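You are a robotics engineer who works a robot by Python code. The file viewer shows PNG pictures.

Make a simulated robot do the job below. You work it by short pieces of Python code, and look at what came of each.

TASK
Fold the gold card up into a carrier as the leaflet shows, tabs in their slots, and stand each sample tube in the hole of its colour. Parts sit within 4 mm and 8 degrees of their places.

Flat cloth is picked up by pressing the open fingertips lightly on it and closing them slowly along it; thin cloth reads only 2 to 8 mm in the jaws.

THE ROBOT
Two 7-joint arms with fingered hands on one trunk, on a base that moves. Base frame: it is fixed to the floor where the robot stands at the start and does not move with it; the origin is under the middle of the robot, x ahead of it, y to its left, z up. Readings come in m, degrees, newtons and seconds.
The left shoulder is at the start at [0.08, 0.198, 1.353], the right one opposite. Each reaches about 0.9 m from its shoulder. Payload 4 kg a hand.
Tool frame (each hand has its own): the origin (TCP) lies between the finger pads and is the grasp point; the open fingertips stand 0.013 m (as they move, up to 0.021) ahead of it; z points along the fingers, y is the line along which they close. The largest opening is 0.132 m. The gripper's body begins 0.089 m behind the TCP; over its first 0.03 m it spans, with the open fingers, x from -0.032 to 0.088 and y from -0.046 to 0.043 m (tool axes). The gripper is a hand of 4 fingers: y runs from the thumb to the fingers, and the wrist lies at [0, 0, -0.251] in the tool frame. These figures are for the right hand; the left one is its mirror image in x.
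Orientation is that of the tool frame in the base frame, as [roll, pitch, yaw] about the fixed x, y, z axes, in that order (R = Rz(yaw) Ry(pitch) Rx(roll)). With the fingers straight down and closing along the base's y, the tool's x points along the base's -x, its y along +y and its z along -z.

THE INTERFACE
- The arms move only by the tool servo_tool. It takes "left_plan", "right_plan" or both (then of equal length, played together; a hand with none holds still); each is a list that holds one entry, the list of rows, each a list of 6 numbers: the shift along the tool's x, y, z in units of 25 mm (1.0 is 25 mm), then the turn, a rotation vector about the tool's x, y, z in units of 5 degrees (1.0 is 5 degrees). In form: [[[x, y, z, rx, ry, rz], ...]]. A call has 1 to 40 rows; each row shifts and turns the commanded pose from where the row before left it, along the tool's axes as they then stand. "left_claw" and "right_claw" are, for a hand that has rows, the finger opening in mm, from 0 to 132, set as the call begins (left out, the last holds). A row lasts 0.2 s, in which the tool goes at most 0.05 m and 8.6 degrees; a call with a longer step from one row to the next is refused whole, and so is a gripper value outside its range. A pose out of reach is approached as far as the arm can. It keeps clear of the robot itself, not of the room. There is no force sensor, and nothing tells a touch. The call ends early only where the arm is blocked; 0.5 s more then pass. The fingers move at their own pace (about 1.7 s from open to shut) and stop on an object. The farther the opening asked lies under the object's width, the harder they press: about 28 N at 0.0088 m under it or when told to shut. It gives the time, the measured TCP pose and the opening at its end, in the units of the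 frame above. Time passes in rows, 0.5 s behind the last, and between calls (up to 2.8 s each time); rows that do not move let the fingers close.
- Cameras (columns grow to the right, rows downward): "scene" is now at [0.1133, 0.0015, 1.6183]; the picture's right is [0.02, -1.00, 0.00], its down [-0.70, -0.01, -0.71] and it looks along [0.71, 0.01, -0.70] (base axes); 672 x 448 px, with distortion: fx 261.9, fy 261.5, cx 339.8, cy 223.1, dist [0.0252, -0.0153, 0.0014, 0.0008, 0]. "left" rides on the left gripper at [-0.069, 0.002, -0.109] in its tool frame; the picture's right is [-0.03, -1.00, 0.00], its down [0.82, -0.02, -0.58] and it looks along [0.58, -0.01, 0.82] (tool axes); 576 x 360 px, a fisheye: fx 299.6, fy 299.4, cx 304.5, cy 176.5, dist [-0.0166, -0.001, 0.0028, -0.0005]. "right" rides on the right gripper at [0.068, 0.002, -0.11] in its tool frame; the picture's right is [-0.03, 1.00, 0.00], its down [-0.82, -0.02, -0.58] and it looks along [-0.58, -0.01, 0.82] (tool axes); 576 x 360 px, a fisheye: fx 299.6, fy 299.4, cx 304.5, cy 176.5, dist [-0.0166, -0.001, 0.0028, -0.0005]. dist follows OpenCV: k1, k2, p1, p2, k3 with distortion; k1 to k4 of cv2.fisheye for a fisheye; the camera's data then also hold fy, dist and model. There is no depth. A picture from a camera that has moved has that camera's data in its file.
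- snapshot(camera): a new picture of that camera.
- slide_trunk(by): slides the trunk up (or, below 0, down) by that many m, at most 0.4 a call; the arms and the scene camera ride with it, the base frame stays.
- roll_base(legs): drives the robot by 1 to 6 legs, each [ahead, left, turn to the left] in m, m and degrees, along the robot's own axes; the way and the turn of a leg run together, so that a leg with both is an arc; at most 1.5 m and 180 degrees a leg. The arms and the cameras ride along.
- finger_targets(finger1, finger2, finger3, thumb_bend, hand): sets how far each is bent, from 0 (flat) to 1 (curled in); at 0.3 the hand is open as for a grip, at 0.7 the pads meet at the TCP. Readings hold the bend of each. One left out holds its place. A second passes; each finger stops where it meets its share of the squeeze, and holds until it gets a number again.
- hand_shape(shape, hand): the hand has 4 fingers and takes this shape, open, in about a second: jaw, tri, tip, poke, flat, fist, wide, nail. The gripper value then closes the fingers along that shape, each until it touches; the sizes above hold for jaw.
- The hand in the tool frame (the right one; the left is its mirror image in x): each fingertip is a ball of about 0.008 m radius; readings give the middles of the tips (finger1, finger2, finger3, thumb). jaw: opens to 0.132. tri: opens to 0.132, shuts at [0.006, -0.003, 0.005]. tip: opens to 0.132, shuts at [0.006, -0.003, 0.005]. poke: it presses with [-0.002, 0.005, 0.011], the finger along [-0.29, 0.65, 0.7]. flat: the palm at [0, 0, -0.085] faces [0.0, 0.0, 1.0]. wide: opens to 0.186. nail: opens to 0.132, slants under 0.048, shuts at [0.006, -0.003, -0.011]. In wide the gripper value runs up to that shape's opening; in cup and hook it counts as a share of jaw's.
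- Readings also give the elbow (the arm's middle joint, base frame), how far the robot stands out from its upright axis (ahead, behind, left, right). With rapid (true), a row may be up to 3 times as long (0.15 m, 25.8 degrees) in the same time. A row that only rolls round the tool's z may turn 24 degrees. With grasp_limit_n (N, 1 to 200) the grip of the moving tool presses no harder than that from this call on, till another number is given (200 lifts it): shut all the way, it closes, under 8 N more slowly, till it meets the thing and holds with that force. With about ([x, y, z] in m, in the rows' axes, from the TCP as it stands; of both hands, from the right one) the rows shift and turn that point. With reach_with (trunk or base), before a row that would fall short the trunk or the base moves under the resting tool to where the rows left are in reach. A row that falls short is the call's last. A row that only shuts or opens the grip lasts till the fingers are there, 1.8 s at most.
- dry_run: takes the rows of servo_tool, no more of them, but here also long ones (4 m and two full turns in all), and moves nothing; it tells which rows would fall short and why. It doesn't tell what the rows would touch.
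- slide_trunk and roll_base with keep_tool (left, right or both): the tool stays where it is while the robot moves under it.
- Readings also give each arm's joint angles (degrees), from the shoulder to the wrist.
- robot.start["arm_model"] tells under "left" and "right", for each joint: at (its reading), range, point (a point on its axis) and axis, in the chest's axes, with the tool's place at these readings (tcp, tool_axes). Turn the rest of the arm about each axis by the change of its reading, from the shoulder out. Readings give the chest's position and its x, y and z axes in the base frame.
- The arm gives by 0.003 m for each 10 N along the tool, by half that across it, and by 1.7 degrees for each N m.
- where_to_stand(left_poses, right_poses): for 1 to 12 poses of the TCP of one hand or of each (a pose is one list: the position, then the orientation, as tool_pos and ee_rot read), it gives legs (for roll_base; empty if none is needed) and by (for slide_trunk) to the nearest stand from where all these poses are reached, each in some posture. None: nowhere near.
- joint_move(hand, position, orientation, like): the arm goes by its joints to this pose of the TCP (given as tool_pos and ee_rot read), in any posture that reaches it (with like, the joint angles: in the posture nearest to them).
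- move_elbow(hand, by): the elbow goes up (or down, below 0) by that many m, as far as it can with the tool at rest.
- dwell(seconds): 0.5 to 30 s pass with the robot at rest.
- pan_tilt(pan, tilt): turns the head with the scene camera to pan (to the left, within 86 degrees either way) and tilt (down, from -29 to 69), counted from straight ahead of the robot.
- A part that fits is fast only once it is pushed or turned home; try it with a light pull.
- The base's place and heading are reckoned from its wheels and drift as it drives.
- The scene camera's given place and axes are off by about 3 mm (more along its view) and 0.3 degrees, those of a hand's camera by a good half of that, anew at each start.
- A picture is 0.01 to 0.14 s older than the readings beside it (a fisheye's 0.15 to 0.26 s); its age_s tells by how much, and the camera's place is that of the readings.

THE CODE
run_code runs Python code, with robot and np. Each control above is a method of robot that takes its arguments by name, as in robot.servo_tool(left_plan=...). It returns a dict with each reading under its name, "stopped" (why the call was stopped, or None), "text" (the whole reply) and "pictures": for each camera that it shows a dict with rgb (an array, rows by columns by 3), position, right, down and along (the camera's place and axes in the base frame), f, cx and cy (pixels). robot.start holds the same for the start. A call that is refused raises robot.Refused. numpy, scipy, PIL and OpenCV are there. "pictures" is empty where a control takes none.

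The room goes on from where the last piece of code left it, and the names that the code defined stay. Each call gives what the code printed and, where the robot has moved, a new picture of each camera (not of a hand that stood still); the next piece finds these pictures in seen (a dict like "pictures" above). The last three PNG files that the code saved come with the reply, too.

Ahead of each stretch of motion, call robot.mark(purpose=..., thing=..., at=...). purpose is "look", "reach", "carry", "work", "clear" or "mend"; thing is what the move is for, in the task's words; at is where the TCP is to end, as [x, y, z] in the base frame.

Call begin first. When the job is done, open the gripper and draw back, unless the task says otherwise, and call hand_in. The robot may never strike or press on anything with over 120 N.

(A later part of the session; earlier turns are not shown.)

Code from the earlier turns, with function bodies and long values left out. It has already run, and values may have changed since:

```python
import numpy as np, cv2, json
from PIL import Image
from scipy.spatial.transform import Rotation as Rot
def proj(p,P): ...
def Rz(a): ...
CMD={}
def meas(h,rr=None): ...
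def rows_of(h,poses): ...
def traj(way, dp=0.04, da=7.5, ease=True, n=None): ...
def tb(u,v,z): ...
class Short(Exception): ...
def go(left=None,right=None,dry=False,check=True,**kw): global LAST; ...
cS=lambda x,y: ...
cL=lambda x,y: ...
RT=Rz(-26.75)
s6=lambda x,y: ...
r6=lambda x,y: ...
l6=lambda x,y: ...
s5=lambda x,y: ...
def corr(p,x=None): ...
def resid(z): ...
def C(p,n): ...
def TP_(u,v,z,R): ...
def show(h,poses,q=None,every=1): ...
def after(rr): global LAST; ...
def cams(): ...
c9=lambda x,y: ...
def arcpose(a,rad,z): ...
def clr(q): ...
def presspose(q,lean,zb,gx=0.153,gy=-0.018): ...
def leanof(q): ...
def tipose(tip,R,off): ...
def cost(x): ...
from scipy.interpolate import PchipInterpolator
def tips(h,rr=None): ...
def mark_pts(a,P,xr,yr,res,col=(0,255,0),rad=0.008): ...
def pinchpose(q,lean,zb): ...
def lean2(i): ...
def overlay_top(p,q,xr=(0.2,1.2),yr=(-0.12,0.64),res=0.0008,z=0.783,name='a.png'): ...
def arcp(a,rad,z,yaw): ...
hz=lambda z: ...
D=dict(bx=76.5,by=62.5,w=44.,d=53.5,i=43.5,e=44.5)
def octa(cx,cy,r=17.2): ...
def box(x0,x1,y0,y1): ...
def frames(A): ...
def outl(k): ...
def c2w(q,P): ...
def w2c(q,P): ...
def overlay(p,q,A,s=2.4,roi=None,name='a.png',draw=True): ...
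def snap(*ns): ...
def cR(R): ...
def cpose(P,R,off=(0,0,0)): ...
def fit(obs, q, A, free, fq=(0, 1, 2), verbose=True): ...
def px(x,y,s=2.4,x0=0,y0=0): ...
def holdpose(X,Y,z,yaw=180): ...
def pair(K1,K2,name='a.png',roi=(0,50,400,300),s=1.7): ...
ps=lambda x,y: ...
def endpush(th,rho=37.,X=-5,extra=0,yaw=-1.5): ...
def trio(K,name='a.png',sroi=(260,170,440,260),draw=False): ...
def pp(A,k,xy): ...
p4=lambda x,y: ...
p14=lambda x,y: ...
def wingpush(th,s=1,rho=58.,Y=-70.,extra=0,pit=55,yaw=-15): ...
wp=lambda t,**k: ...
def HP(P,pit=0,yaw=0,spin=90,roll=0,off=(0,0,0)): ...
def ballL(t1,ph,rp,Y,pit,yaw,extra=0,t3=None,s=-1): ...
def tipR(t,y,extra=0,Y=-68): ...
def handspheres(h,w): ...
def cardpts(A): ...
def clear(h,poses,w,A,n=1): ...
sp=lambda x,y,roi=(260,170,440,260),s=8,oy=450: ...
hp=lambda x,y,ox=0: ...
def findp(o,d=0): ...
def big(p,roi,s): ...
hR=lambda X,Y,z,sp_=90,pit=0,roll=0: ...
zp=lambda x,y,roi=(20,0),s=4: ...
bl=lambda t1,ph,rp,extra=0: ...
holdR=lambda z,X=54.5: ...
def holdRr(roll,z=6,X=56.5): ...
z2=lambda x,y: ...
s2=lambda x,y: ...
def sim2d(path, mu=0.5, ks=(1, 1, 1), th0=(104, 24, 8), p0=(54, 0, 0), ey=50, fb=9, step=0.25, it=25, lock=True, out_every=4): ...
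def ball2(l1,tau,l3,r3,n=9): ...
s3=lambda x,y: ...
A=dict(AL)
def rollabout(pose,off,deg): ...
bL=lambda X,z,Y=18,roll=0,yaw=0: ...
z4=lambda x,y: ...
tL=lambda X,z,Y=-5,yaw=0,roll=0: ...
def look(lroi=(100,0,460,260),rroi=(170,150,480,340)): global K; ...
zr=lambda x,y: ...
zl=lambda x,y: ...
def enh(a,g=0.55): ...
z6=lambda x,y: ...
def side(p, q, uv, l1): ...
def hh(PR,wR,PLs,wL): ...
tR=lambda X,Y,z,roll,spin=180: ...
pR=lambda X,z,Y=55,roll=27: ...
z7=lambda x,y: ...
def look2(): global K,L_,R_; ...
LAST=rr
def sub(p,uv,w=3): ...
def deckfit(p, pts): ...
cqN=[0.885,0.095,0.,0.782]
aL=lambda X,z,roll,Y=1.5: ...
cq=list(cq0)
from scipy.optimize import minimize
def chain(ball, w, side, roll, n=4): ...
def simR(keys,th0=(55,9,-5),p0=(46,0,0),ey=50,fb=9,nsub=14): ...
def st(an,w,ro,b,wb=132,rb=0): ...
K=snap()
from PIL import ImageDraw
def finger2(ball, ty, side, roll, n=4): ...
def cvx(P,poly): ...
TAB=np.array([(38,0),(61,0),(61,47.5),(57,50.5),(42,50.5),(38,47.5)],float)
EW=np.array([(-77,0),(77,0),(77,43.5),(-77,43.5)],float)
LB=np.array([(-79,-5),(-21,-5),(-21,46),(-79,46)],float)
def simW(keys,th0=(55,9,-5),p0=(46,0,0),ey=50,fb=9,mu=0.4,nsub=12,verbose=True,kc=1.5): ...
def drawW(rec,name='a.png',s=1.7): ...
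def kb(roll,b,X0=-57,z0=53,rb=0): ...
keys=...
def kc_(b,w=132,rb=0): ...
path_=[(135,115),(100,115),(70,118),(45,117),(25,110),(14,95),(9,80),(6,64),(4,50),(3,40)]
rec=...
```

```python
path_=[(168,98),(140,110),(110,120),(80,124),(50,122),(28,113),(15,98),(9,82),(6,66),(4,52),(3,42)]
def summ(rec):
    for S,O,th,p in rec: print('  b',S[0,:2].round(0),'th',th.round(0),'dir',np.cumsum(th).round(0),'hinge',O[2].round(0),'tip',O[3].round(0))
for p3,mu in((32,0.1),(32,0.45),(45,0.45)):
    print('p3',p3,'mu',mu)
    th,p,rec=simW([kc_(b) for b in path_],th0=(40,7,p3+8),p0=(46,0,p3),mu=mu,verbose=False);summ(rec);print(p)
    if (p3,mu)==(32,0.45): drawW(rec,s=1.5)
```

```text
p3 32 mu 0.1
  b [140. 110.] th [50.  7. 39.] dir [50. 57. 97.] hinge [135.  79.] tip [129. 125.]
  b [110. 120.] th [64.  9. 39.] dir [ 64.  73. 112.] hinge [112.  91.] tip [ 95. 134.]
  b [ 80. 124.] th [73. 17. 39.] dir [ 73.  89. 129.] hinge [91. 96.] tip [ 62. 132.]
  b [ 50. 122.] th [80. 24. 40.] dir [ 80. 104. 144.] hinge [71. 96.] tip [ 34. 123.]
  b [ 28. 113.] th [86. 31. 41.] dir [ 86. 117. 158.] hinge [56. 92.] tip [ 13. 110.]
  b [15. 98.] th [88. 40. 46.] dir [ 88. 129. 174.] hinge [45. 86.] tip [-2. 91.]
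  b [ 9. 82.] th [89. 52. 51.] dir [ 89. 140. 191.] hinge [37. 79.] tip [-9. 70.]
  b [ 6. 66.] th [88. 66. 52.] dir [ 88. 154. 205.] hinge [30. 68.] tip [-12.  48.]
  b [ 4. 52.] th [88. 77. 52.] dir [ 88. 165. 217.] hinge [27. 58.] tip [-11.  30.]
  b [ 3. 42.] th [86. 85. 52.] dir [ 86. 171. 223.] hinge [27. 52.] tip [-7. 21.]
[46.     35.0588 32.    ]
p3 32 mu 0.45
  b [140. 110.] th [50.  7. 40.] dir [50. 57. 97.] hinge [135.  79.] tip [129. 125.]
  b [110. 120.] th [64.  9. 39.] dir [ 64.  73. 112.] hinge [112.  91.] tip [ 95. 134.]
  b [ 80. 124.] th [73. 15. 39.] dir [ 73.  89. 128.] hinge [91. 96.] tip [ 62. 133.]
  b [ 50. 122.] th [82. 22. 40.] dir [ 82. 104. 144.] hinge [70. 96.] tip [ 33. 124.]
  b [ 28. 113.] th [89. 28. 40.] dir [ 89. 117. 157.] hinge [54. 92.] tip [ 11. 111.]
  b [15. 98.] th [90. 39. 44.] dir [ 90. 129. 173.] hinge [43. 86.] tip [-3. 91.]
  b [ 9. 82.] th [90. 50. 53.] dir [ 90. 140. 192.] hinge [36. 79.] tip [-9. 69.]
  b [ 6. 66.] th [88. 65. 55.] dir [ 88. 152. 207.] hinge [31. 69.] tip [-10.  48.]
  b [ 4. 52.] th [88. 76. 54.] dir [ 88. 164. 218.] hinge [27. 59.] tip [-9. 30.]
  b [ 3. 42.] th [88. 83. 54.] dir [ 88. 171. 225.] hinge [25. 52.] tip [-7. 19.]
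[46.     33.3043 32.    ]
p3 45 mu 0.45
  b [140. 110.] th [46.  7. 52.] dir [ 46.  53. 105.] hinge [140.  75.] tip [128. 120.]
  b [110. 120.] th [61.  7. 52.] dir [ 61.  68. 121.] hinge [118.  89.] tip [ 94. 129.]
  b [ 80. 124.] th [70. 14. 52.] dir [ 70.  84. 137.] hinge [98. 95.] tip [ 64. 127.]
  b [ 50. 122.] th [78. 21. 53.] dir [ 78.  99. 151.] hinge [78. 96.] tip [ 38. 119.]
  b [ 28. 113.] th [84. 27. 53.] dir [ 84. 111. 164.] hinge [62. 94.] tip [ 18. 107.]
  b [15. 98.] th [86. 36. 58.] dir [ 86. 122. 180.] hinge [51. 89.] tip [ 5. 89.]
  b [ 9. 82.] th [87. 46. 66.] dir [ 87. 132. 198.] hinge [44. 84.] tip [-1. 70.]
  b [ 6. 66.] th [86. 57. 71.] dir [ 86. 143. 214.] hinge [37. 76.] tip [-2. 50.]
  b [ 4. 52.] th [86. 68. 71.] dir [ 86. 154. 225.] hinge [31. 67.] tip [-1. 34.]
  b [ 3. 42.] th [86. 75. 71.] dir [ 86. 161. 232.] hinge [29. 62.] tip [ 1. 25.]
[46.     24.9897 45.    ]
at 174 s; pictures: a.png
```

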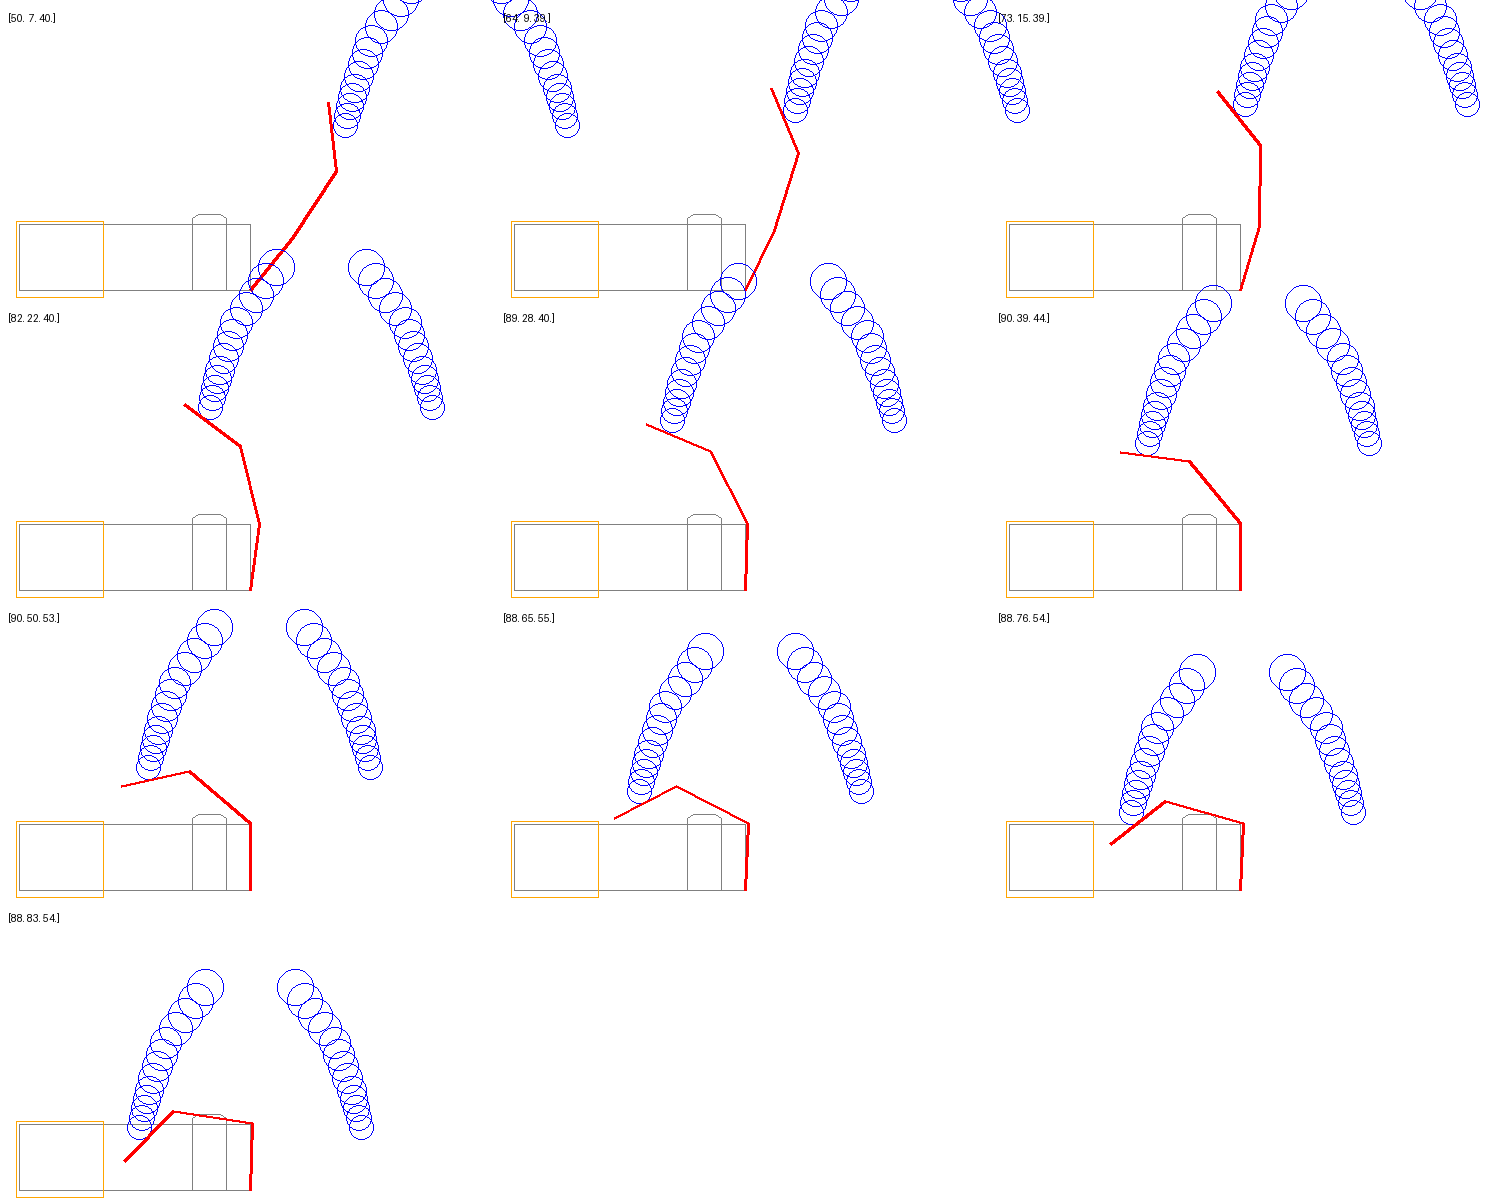

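```python
def handspheres(h,w):
    ty=w/2+8;ch=finger2((0,0),ty,1,0);
    tip=(ty,5) if ty<=74 else None
    if tip is None:
        a=np.radians((ty-74)/27*18.2);tip=(30+44*np.cos(a)+93*np.sin(a),-88-44*np.sin(a)+93*np.cos(a))
    ch=np.c_[ch[:,0]+tip[0],tip[1]-ch[:,1],ch[:,2]]
    S_=[];nm=[];m=1 if h=='right' else -1
    for name,sx,sy in(('f1',1,1),('f2',-1,1),('f3',-1,-1),('th',1,-1)):
        for k,c in enumerate(ch): S_.append([m*sx*18,sy*c[0],c[1],c[2]]);nm.append(name+'.%d'%k)
    for x in(-23,0,23):
        for y in(-34,-17,0,17,34):
            for z in(-97,-112,-127): S_.append([x,y,z,12]);nm.append('palm')
    for x,z in((75,-102),(75,-118),(55,-125)): S_.append([m*x,0,z,14]);nm.append('cam')
    for z in(-140,-160,-180): S_.append([-m*48,0,z,13]);nm.append('brk')
    for z in(-160,-200,-250): S_.append([0,0,z,45 if z>-240 else 60]);nm.append('wrist')
    return np.array(S_,float),nm
print(handspheres('left',186)[0][0],handspheres('left',132)[0][0])
cqO=list(cq);N_=16
def qmix(t): return [cqO[i]+(cqN[i]-cqO[i])*t for i in range(4)]
def carried(pose,q0,q1):
    T,R=pose;return (c2w(q1,w2c(q0,T))[0],RT@Rz(q1[2]-q0[2])@RT.T@R)
tt=np.r_[0,0,0,(1-np.cos(np.pi*np.arange(1,12)/11))/2,1,1]
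sL=[carried(CMD['left'],cqO,qmix(t)) for t in tt]
cq=list(cqN)
bR=lambda X,z,Y=1,roll=0,w=132: HP([X,Y,z],0,0,90,roll,off=(0,(w/2+8)*SGN,0.005))
SGN=1;p_=bR(0,0);SGN=1 if w2c(cq,p_[0])[0]>0 else -1;print('SGN',SGN)
pR0=CMD['right']
way=[pR0,(tb(1.00,0.195,0.885),HP([0,0,0],0,0,165,23)[1]),(tb(1.09,0.20,0.885),HP([0,0,0],0,0,128,12)[1]),(tb(1.155,0.15,0.875),HP([0,0,0],0,0,102,4)[1]),bR(212,76)]
sR=traj(way,dp=0.03,da=7.0,n=N_)
rw=np.array(rows_of('right',sR));print((np.linalg.norm(rw[:,:3],axis=1)*25).round(0),(np.linalg.norm(rw[:,3:],axis=1)*5).round(1))
wR=np.minimum(132,100+16*np.arange(1,N_+1))
for i in range(N_):
    cq=qmix(tt[i]);clear('right',[sR[i]],wR[i],A)
hh(sR,wR,sL,54)
cq=list(cqO)
go(left=sL,right=sR,dry=True);show('right',sR,every=3)
```

```text
[-18.     100.8459 -13.3953   8.    ] [-18.  74.   5.   8.]
SGN 1
[2324. 4952. 4952. 4952. 4952. 4952. 4952. 4952. 4952. 4952. 4952. 4952. 4952. 4952. 4952. 2476.] [79.9  0.8  0.8  0.8  0.8  0.8  0.8  0.8  0.8  0.8  0.8  0.8  0.8  0.8  0.8  0.4]
0:f2.0/r3 2069
0:f2.0/r3 7013
0:f2.0/r3 11965
0:f2.0/r3 16919
0:f2.0/r3 21878
0:f2.0/r3 26841
0:f2.0/r3 31806
0:f2.0/r3 36773
0:f2.0/r3 41741
0:f2.0/r3 46708
0:f2.0/r3 51674
0:f2.0/r3 56636
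0:f2.0/r3 61595
0:f2.0/r3 66550
0:f2.0/r3 71503
0:f2.0/r3 73979
0:f2.0/f2.8 2211 | 1:f2.0/f2.8 7154 | 2:f2.0/f2.8 12106 | 3:f2.0/wrist 17061 | 4:f2.0/wrist 22019 | 5:f2.0/wrist 26981 | 6:f2.0/wrist 31946 | 7:f2.0/wrist 36913 | 8:f2.0/wrist 41880 | 9:f2.0/wrist 46847 | 10:f2.0/wrist 51812 | 11:f2.0/wrist 56774 | 12:f2.0/wrist 61733 | 13:f2.0/wrist 66687 | 14:f2.0/wrist 71640 | 15:f1.0/wrist 74116
Traceback (most recent call last):
  File "code144", line 36, in <module>
    go(left=sL,right=sR,dry=True);show('right',sR,every=3)
    ~~^^^^^^^^^^^^^^^^^^^^^^^^^^^
  File "code19", line 10, in go
    rr=robot.dry_run(**args)
Refused: 82.8064262024014 is not a number from -60 to 60
at 174 s; pictures: none, as the robot has not moved
```

```python
cq=list(cqN)
bR=lambda X,z,Y=1,roll=0,w=132: HP([X,Y,z],0,0,90,roll,off=(0,(w/2+8)/1000,0.005))
print(w2c(cq,bR(212,76)[0]))
way=[pR0,(tb(1.00,0.195,0.885),HP([0,0,0],0,0,165,23)[1]),(tb(1.09,0.20,0.885),HP([0,0,0],0,0,128,12)[1]),(tb(1.155,0.15,0.875),HP([0,0,0],0,0,102,4)[1]),bR(212,76)]
sR=traj(way,dp=0.03,da=7.0,n=N_)
rw=np.array(rows_of('right',sR));print((np.linalg.norm(rw[:,:3],axis=1)*25).round(0),(np.linalg.norm(rw[:,3:],axis=1)*5).round(1))
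for i in range(N_):
    cq=qmix(tt[i]);clear('right',[sR[i]],wR[i],A)
hh(sR,wR,sL,54)
cq=list(cqO)
go(left=sL,right=sR,dry=True);show('right',sR,every=3)
```

```text
[286.   1.  81.]
[10. 20. 18. 15. 15. 15. 15. 15. 15. 19. 19. 19. 19. 23. 27. 13.] [3.1 6.2 6.2 6.2 6.2 6.2 6.2 6.2 6.2 6.2 6.2 6.2 6.2 6.  5.9 2.9]
0:f1.0/l2 31
0:f1.0/l3 42
0:f1.0/l3 51
0:f1.0/l2 58
0:cam/r3 62
0:cam/r3 59
0:f1.1/r2 56
0:f1.0/r2 36
0:f1.0/r3 16
0:f1.0/r3 -6
0:f1.3/r3 6
0:f2.2/r3 16
0:f2.2/r3 35
0:f2.4/r3 47
0:f2.4/r3 57
0:f2.4/r3 62
0:f2.8/brk 15 | 1:f1.0/f2.10 22 | 2:f2.4/brk 32 | 3:f1.0/f2.10 38 | 4:f2.0/palm 44 | 5:f2.0/palm 53 | 6:f2.0/palm 67 | 7:f2.0/palm 85 | 8:f2.0/palm 107 | 9:f2.0/f2.8 122 | 10:f2.0/f2.8 139 | 11:f2.0/f2.8 157 | 12:f2.0/f2.8 174 | 13:f2.0/f2.8 183 | 14:f2.0/f2.8 189 | 15:f1.0/f1.8 193
every row is in reach
left fingertips at the last pose, as now bent (base frame): [[1.283, -0.578, 0.802], [1.299, -0.546, 0.801], [1.235, -0.514, 0.802], [1.218, -0.545, 0.801]]
right fingertips at the last pose, as now bent (base frame): [[1.5, -0.676, 0.857], [1.516, -0.644, 0.857], [1.619, -0.695, 0.856], [1.603, -0.728, 0.857]]
[0.972 0.175 0.876] [  2.  15.  44.  47. 159. 132. -39.] 0.0 [ 1.07 -0.13  1.05] [1.08 0.17 1.1 ]
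[1.017 0.196 0.885] [  5.  20.  44.  41. 152. 133. -26.] 0.0 [ 1.08 -0.11  1.07] [1.11 0.19 1.12]
[1.061 0.198 0.885] [  7.  21.  45.  39. 146. 135. -12.] 0.0 [ 1.09 -0.11  1.08] [1.13 0.19 1.13]
[1.105 0.188 0.883] [ 10.  20.  47.  40. 139. 137.   0.] 0.0 [ 1.1  -0.11  1.08] [1.15 0.19 1.13]
[1.15  0.154 0.876] [ 12.  11.  53.  44. 131. 140.  11.] 0.0 [ 1.11 -0.14  1.06] [1.17 0.15 1.13]
[1.171 0.096 0.863] [ 14.  -5.  61.  54. 123. 144.  20.] 0.0 [ 1.1  -0.19  1.04] [1.17 0.1  1.11]
at 174 s; pictures: scene
```

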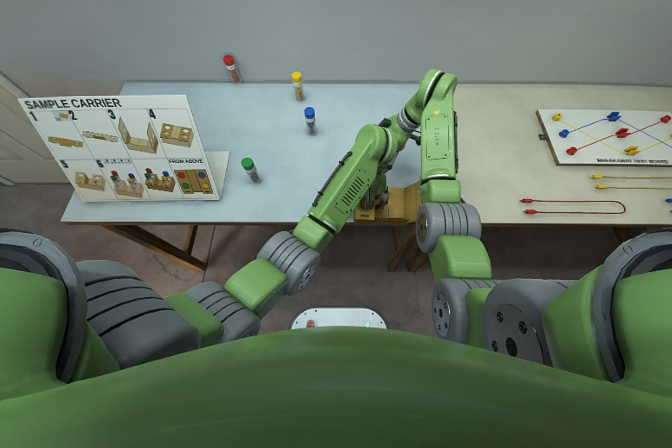

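```python
def smooth(way,n,dp=0.03,da=7.0):
    # rounded path through the way poses
    from scipy.spatial.transform import RotationSpline
    P=np.array([w[0] for w in way]);Rs=Rot.from_matrix([w[1] for w in way])
    seg=np.maximum(np.linalg.norm(np.diff(P,axis=0),axis=1)/dp,np.degrees((Rs[1:]*Rs[:-1].inv()).magnitude())/da)+1e-6
    s=np.r_[0,np.cumsum(seg)];w=np.ones(n);w[0]=w[-1]=0.5
    t=np.clip(np.cumsum(w)/w.sum()*s[-1],0,s[-1])
    from scipy.spatial.transform import Slerp
    return list(zip(PchipInterpolator(s,P)(t),Slerp(s,Rs)(t).as_matrix()))
def steps(h,poses):
    rw=np.array(rows_of(h,poses));print(h,'mm',(np.linalg.norm(rw[:,:3],axis=1)*25).round(0).astype(int).tolist(),'deg',(np.linalg.norm(rw[:,3:],axis=1)*5).round(1).tolist())
cq=list(cqN)
way=[pR0,(tb(1.01,0.21,0.89),HP([0,0,0],0,0,165,23)[1]),(tb(1.11,0.225,0.895),HP([0,0,0],0,0,132,13)[1]),(tb(1.168,0.17,0.88),HP([0,0,0],0,0,106,5)[1]),bR(212,76)]
sR=smooth(way,N_);steps('right',sR)
for i in range(N_):
    cq=qmix(tt[i]);clear('right',[sR[i]],wR[i],A)
hh(sR,wR,sL,54)
cq=list(cqO)
go(left=sL,right=sR,dry=True);
```

```text
right mm [15, 28, 23, 21, 21, 20, 18, 15, 14, 18, 20, 21, 21, 25, 29, 16] deg [3.1, 6.1, 6.1, 6.3, 6.3, 6.3, 6.3, 6.3, 6.3, 6.3, 6.3, 6.3, 6.2, 5.9, 5.9, 3.0]
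0:f1.0/l3 33
0:f1.0/l2 48
0:f1.0/l2 62
0:f1.0/l2 75
0:f1.0/r2 81
0:f1.0/r2 64
0:f1.0/r2 48
0:f1.0/r3 34
0:f1.0/r3 21
0:f1.0/r3 16
0:f1.0/r3 31
0:f2.0/r3 44
0:f2.1/r3 55
0:f2.3/r3 61
0:f2.4/r3 62
0:f2.4/r3 62
0:f2.8/brk 18 | 1:f2.5/brk 32 | 2:f2.3/brk 47 | 3:f2.2/brk 62 | 4:f2.0/palm 76 | 5:f2.0/palm 91 | 6:f2.0/palm 108 | 7:f2.0/palm 125 | 8:f2.0/palm 142 | 9:f2.0/f2.8 159 | 10:f2.0/f2.8 174 | 11:f2.0/f2.8 187 | 12:f2.0/f2.8 197 | 13:f2.0/f2.8 198 | 14:f2.0/f2.8 194 | 15:f1.0/f1.8 193
every row is in reach
left fingertips at the last pose, as now bent (base frame): [[1.283, -0.578, 0.802], [1.299, -0.546, 0.801], [1.235, -0.514, 0.802], [1.218, -0.545, 0.801]]
right fingertips at the last pose, as now bent (base frame): [[1.5, -0.676, 0.857], [1.516, -0.644, 0.857], [1.62, -0.695, 0.855], [1.603, -0.728, 0.856]]
at 174 s; pictures: scene
```

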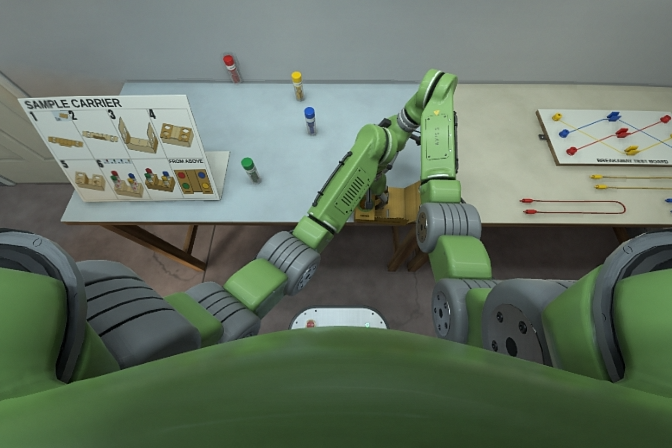

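```python
robot.mark(purpose='carry',thing='gold card (slide it clear of the table edge)',at=[float(x) for x in sL[-1][0]])
go(left=sL,right=sR,left_claw=48,right_claw=132,grasp_limit_n=8)
cq=list(cqN)
K=snap();trio(K,draw=True)
Image.fromarray(big(K['right'],(0,0,576,360),2.5)).save('b.png')
```

```text
t 178.1 stopped None
  left pos [ 1.2599 -0.5467  0.8072] err mm [-0.3 -0.7 -0.8] deg [-0.   0.1 -0.2] w 0.0519 q [-22.0, 3.4, 42.6, 61.0, 128.7, 136.3, 60.2]
  right pos [ 1.5601 -0.6852  0.8604] err mm [-0.3  3.  -2.6] deg [ 0.5 -0.   0.2] w 0.1321 q [14.1, -1.3, 54.5, 60.6, 119.0, 149.4, 14.9]
NOTE ["left joints allow a turn about the tool's z of: [250.0, -120.0]", "right joints allow a turn about the tool's z of: [170.0, -200.0]"]
at 178 s; pictures: scene, right, left, a.png, b.png
```

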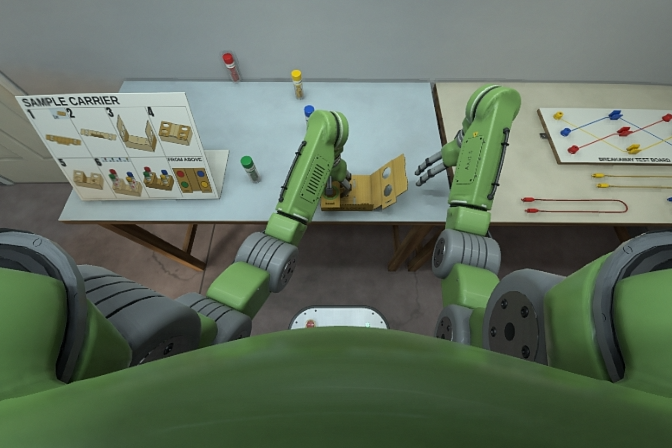

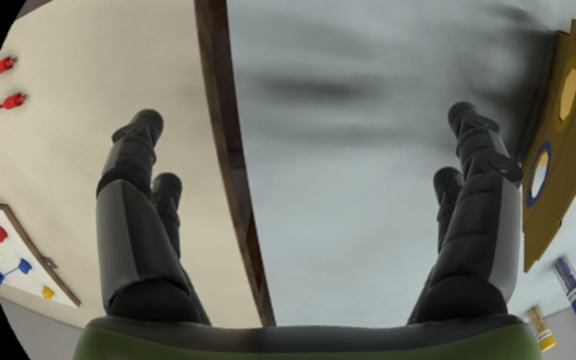

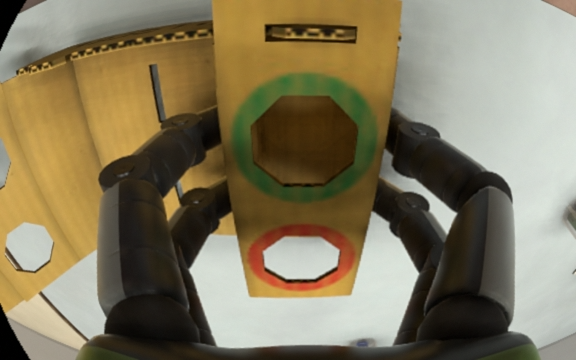

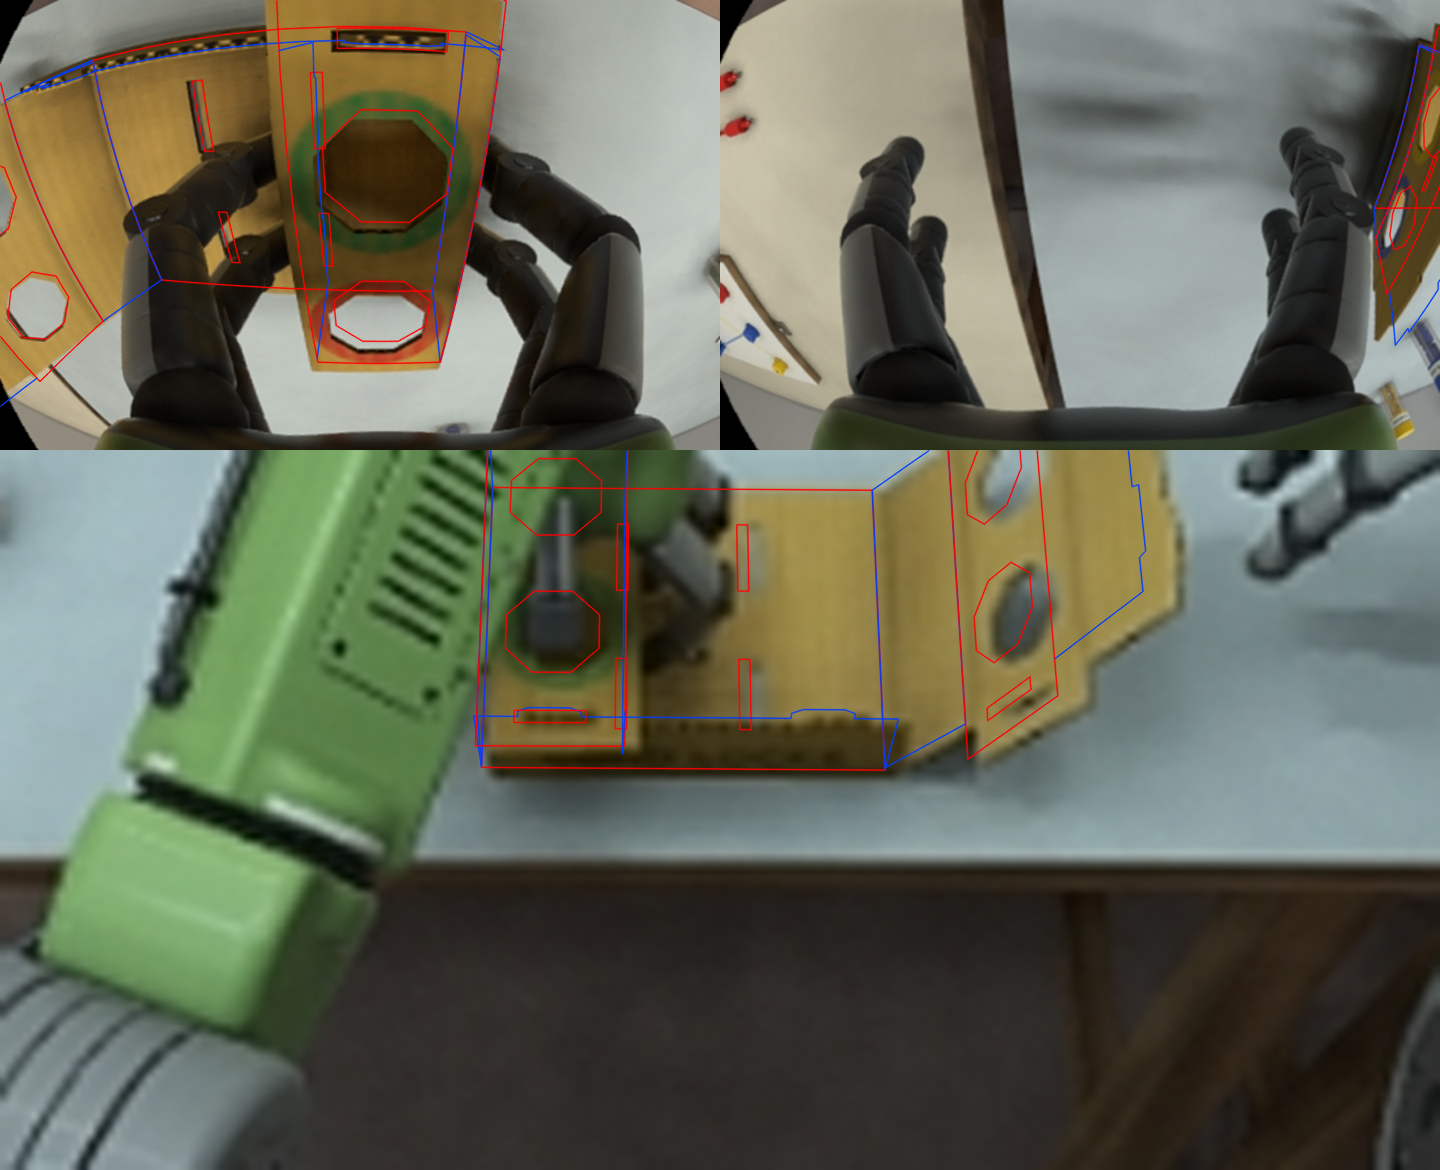

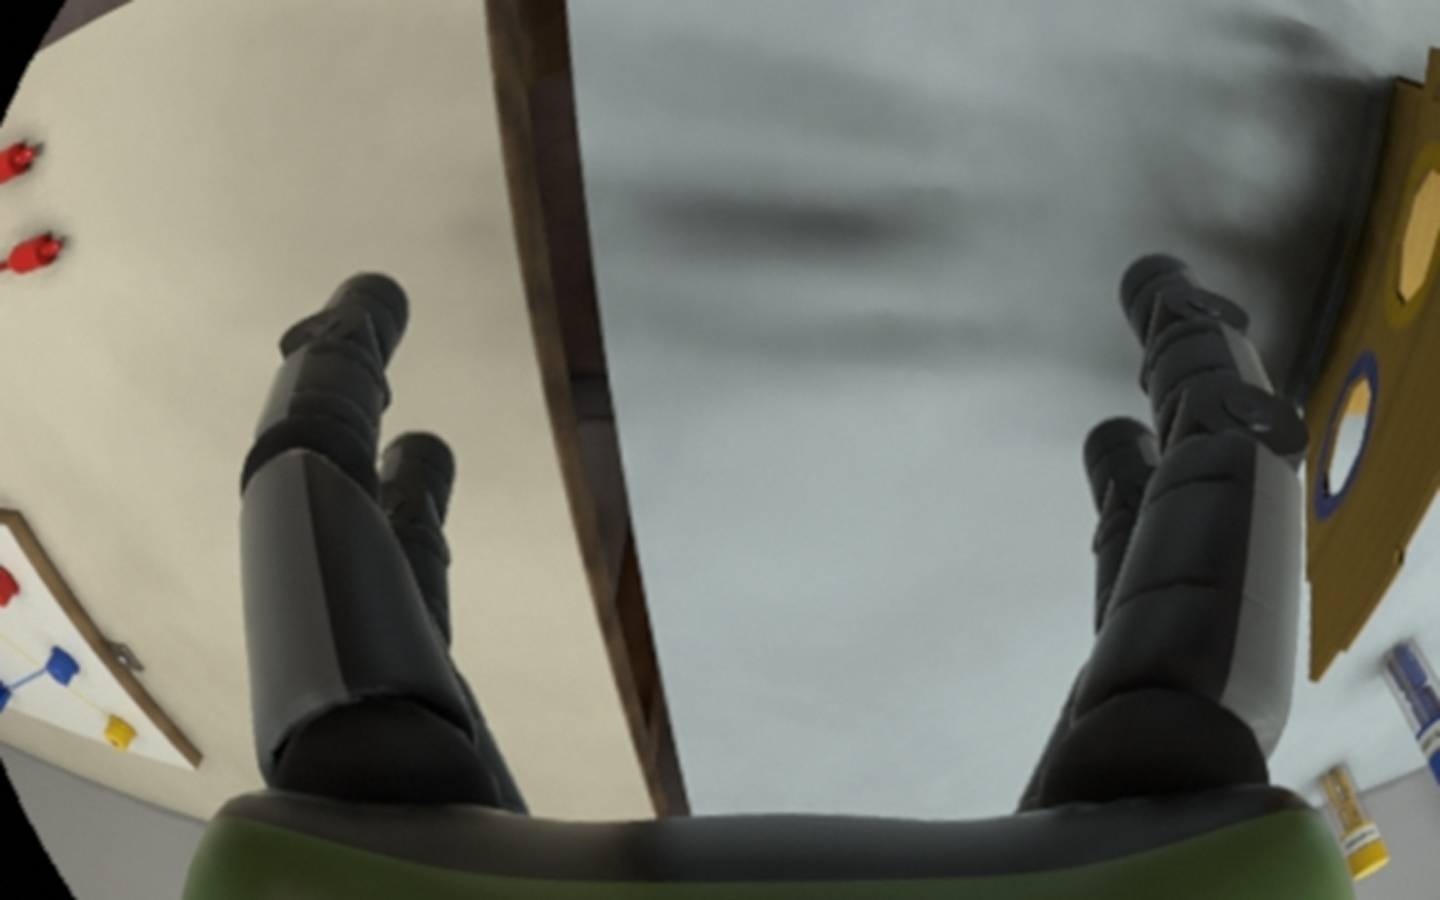

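```python
Image.fromarray(big(K['scene'],(310,140,450,220),10)).save('a.png')
Image.fromarray(overlay(K['left'],cq,A,s=2.8,name=None,draw=False)).save('b.png')
```

```text
at 178 s; pictures: a.png, b.png
```

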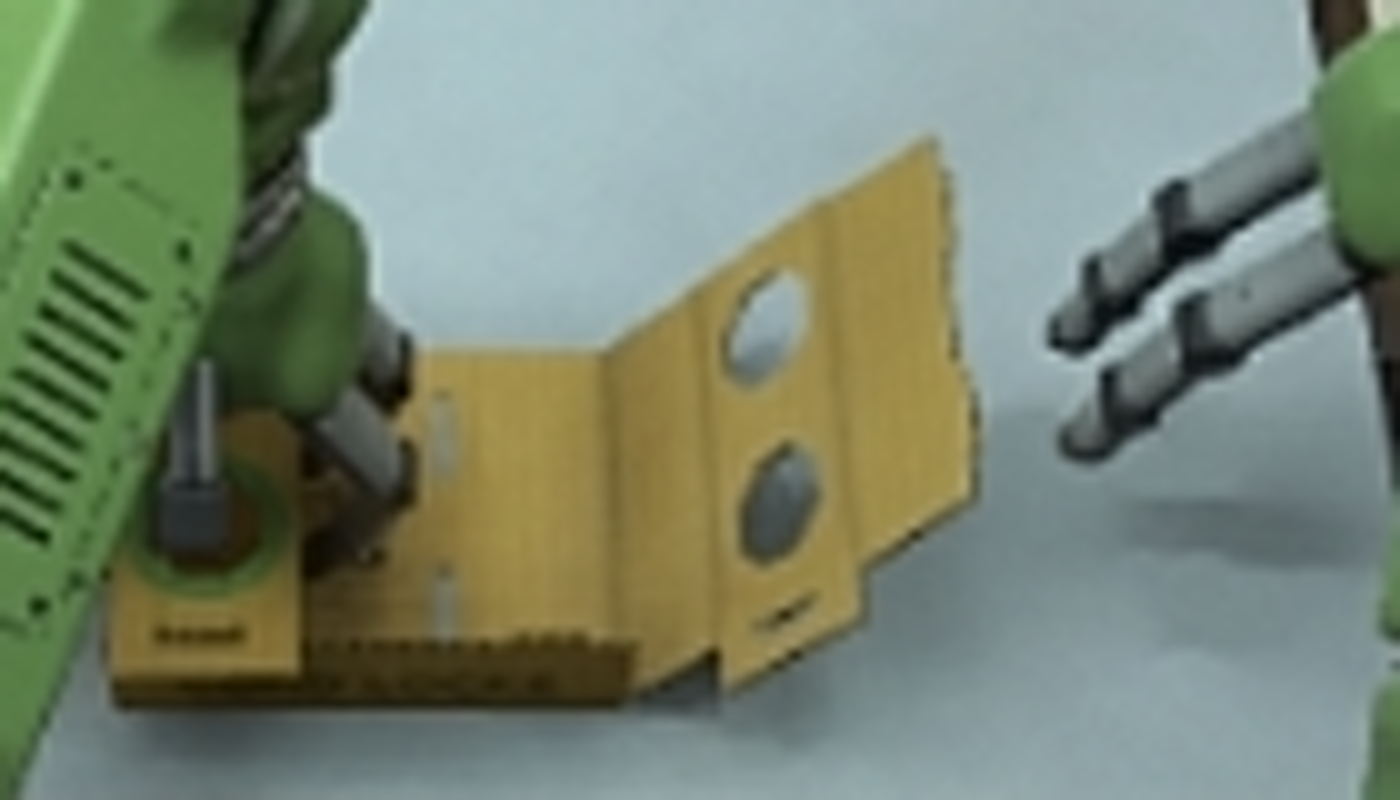

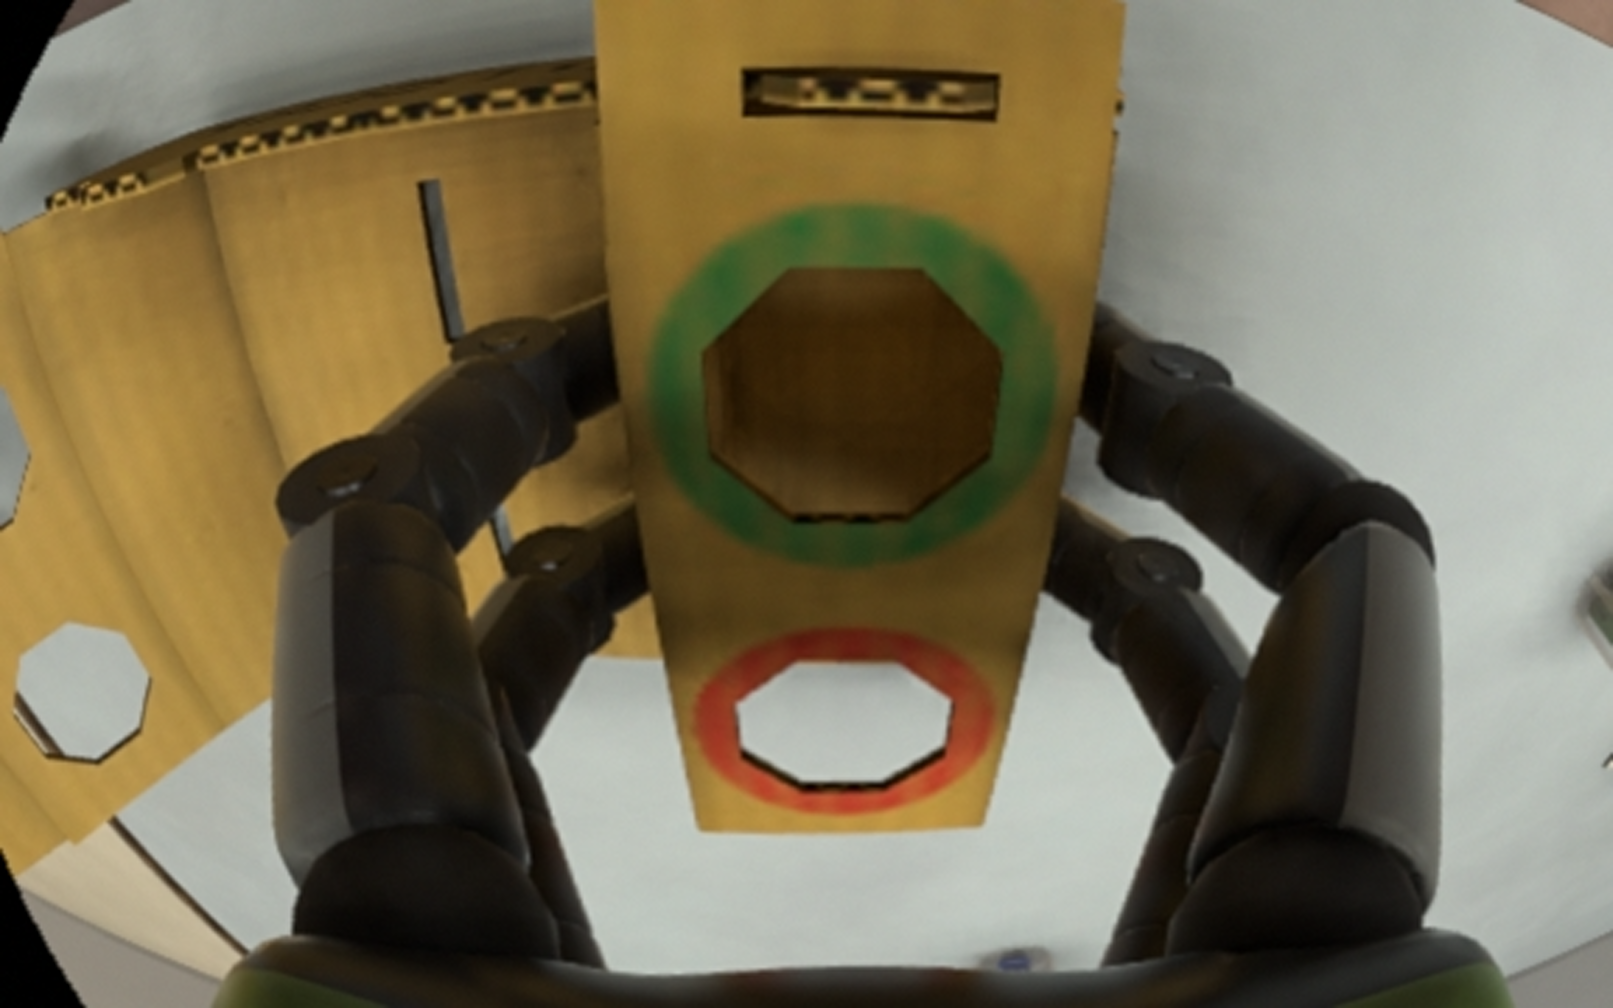

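```python
S_=K['scene'];L_=K['left'];R_=K['right']
s_=lambda x,y:zp(x,y,(310,140),10);l_=lambda x,y:zp(x,y,(0,0),2.8);r_=lambda x,y:zp(x,y,(0,0),2.5)
obsS=[(S_,'base',(77,63.5),s_(606,352)),(S_,'base',(24,31),s_(444,434)),(S_,'r1',(44.3,63.5),s_(700,287)),(S_,'r2',(53.7,63.5),s_(822,200)),(S_,'r3',(43.5,57),s_(935,135)),(S_,'r3',(43.5,-58),s_(973,497)),(S_,'r2',(53.7,-77),s_(863,620)),(S_,'r2',(0,-77),s_(724,697)),(S_,'r2',(26.7,31),s_(766,327)),(S_,'r2',(26.7,-28.5),s_(781,502)),(S_,'l2',(53.7,-77,-1),s_(300,674)),(S_,'l2',(26.5,-65,-1),s_(199,636))]
qS,AS=fit(obsS,cq,A,['r1','r2','r3'])
obsL=[(L_,'l2',(26.7,-28.5,-1.2),l_(852,398)),(L_,'l2',(26.7,31,-1.2),l_(844,724)),(L_,'l2',(26.5,-65,-1.2),l_(871,94)),(L_,'l2',(54.7,63.5,-1.2),l_(699,829)),(L_,'l2',(-1,63.5,-1.2),l_(982,827)),(L_,'base',(24,-46.5,1),l_(430,182)),(L_,'r2',(26.7,31,1),l_(83,690)),(L_,'r1',(44.3,63.5,1),l_(226,728)),(L_,'r2',(53.7,63.5,1),l_(76,844))]
qL,AL=fit(obsL,cq,A,['r1','r2'],fq=(0,1,2,3))
for nm,uv in(('front',s_(1083,440)),('back',s_(1068,330))):
    T,R=meas('right');tips_=T+np.array(LAST['right_fingertips'])@R.T
    print(nm,uv.round(1),proj(S_,tips_).round(1).tolist())
print(w2c(qL,meas('left')[0]),w2c(qL,meas('right')[0]))
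```

```text
[ 0.8899  0.0937 -0.0258  0.782 ] {'e': 89.0, 'r1': 55.5, 'r2': -0.0, 'r3': 1.0, 'l1': 91.5, 'l2': 88.0, 'l3': 92.0} res [[-0.1, 0.1], [-0.1, 0.4], [-0.1, 0.0], [0.2, -0.1], [-0.0, 0.4], [0.1, -0.7], [-0.2, -0.2], [0.1, -0.7], [0.0, 0.7], [-0.2, 0.5], [-0.3, -0.2], [0.5, -0.1]]
[ 0.8864  0.0952 -0.2849  0.7835] {'e': 89.0, 'r1': 57.1, 'r2': -1.3, 'r3': -5.0, 'l1': 91.5, 'l2': 88.0, 'l3': 92.0} res [[1.6, 1.5], [0.3, -0.3], [-0.3, -0.3], [-0.9, -2.5], [0.3, -1.2], [-0.2, 1.1], [-1.2, 0.9], [0.1, -0.3], [-0.3, -0.0]]
front [417.8 183.6] [[419.1, 183.1], [417.5, 172.4], [468.2, 173.0], [470.9, 183.7]]
back [416.4 172.6] [[419.1, 183.1], [417.5, 172.4], [468.2, 173.0], [470.9, 183.7]]
[-47.3716  -8.2509  23.6717] [282.9784   4.8338  76.8717]
at 178 s; pictures: none, as the robot has not moved
```

```python
cq=[0.8864,0.0952,-0.2,0.7825];cqL=list(cq);A.update(r1=56,r2=0,r3=1)
robot.mark(purpose='clear',thing='gold card (let go of the left box)',at=[float(x) for x in CMD['left'][0]])
rr=robot.hand_shape(shape='wide',hand='left');LAST=rr;print(rr['text'])
K=snap();trio(K,sroi=(290,130,470,220))
```

```text
time_s: 179.0
left_tool_pos: [1.26, -0.5468, 0.8074]
left_ee_rot: [-179.9, 0.1, 63.1]
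left_width: 0.149
left_shape: wide
left_bend: [0.07, 0.05, 0.06, 0.33]
left_fingertips: [[-0.018, 0.0979, -0.0099], [0.0191, 0.0997, -0.0109], [0.018, -0.0983, -0.0102], [-0.0177, -0.0951, -0.0084]]
left_joint angles: [-22.0, 3.4, 42.6, 61.1, 128.7, 136.3, 60.2]
left_elbow: [1.0327, -0.7487, 1.0071]
right_tool_pos: [1.5603, -0.6852, 0.8604]
right_ee_rot: [179.7, 0.2, -116.5]
right_width: 0.1321
right_shape: jaw
right_bend: [0.3, 0.3, 0.3, 0.3]
right_fingertips: [[0.0177, 0.0732, 0.0055], [-0.0183, 0.0741, 0.0048], [-0.0181, -0.0738, 0.0062], [0.0187, -0.0743, 0.0055]]
right_joint angles: [14.1, -1.2, 54.6, 60.2, 118.9, 149.6, 14.6]
right_elbow: [1.3681, -0.9112, 1.0257]
trunk travel left (down, up): [-0.673, 0.167]
robot x, y, heading: [1.0571, -1.0094, 63.7]
stands out: [0.57, 0.275, 0.285, 0.39]
chest position: [1.0592, -1.0088, 1.2637]
chest axes: [[0.4452, 0.8954, -0.0024], [-0.8954, 0.4452, 0.0008], [0.0018, 0.0018, 1.0]]
head pan, tilt: [0.0, 66.1]
at 179 s; pictures: scene, left, a.png
```

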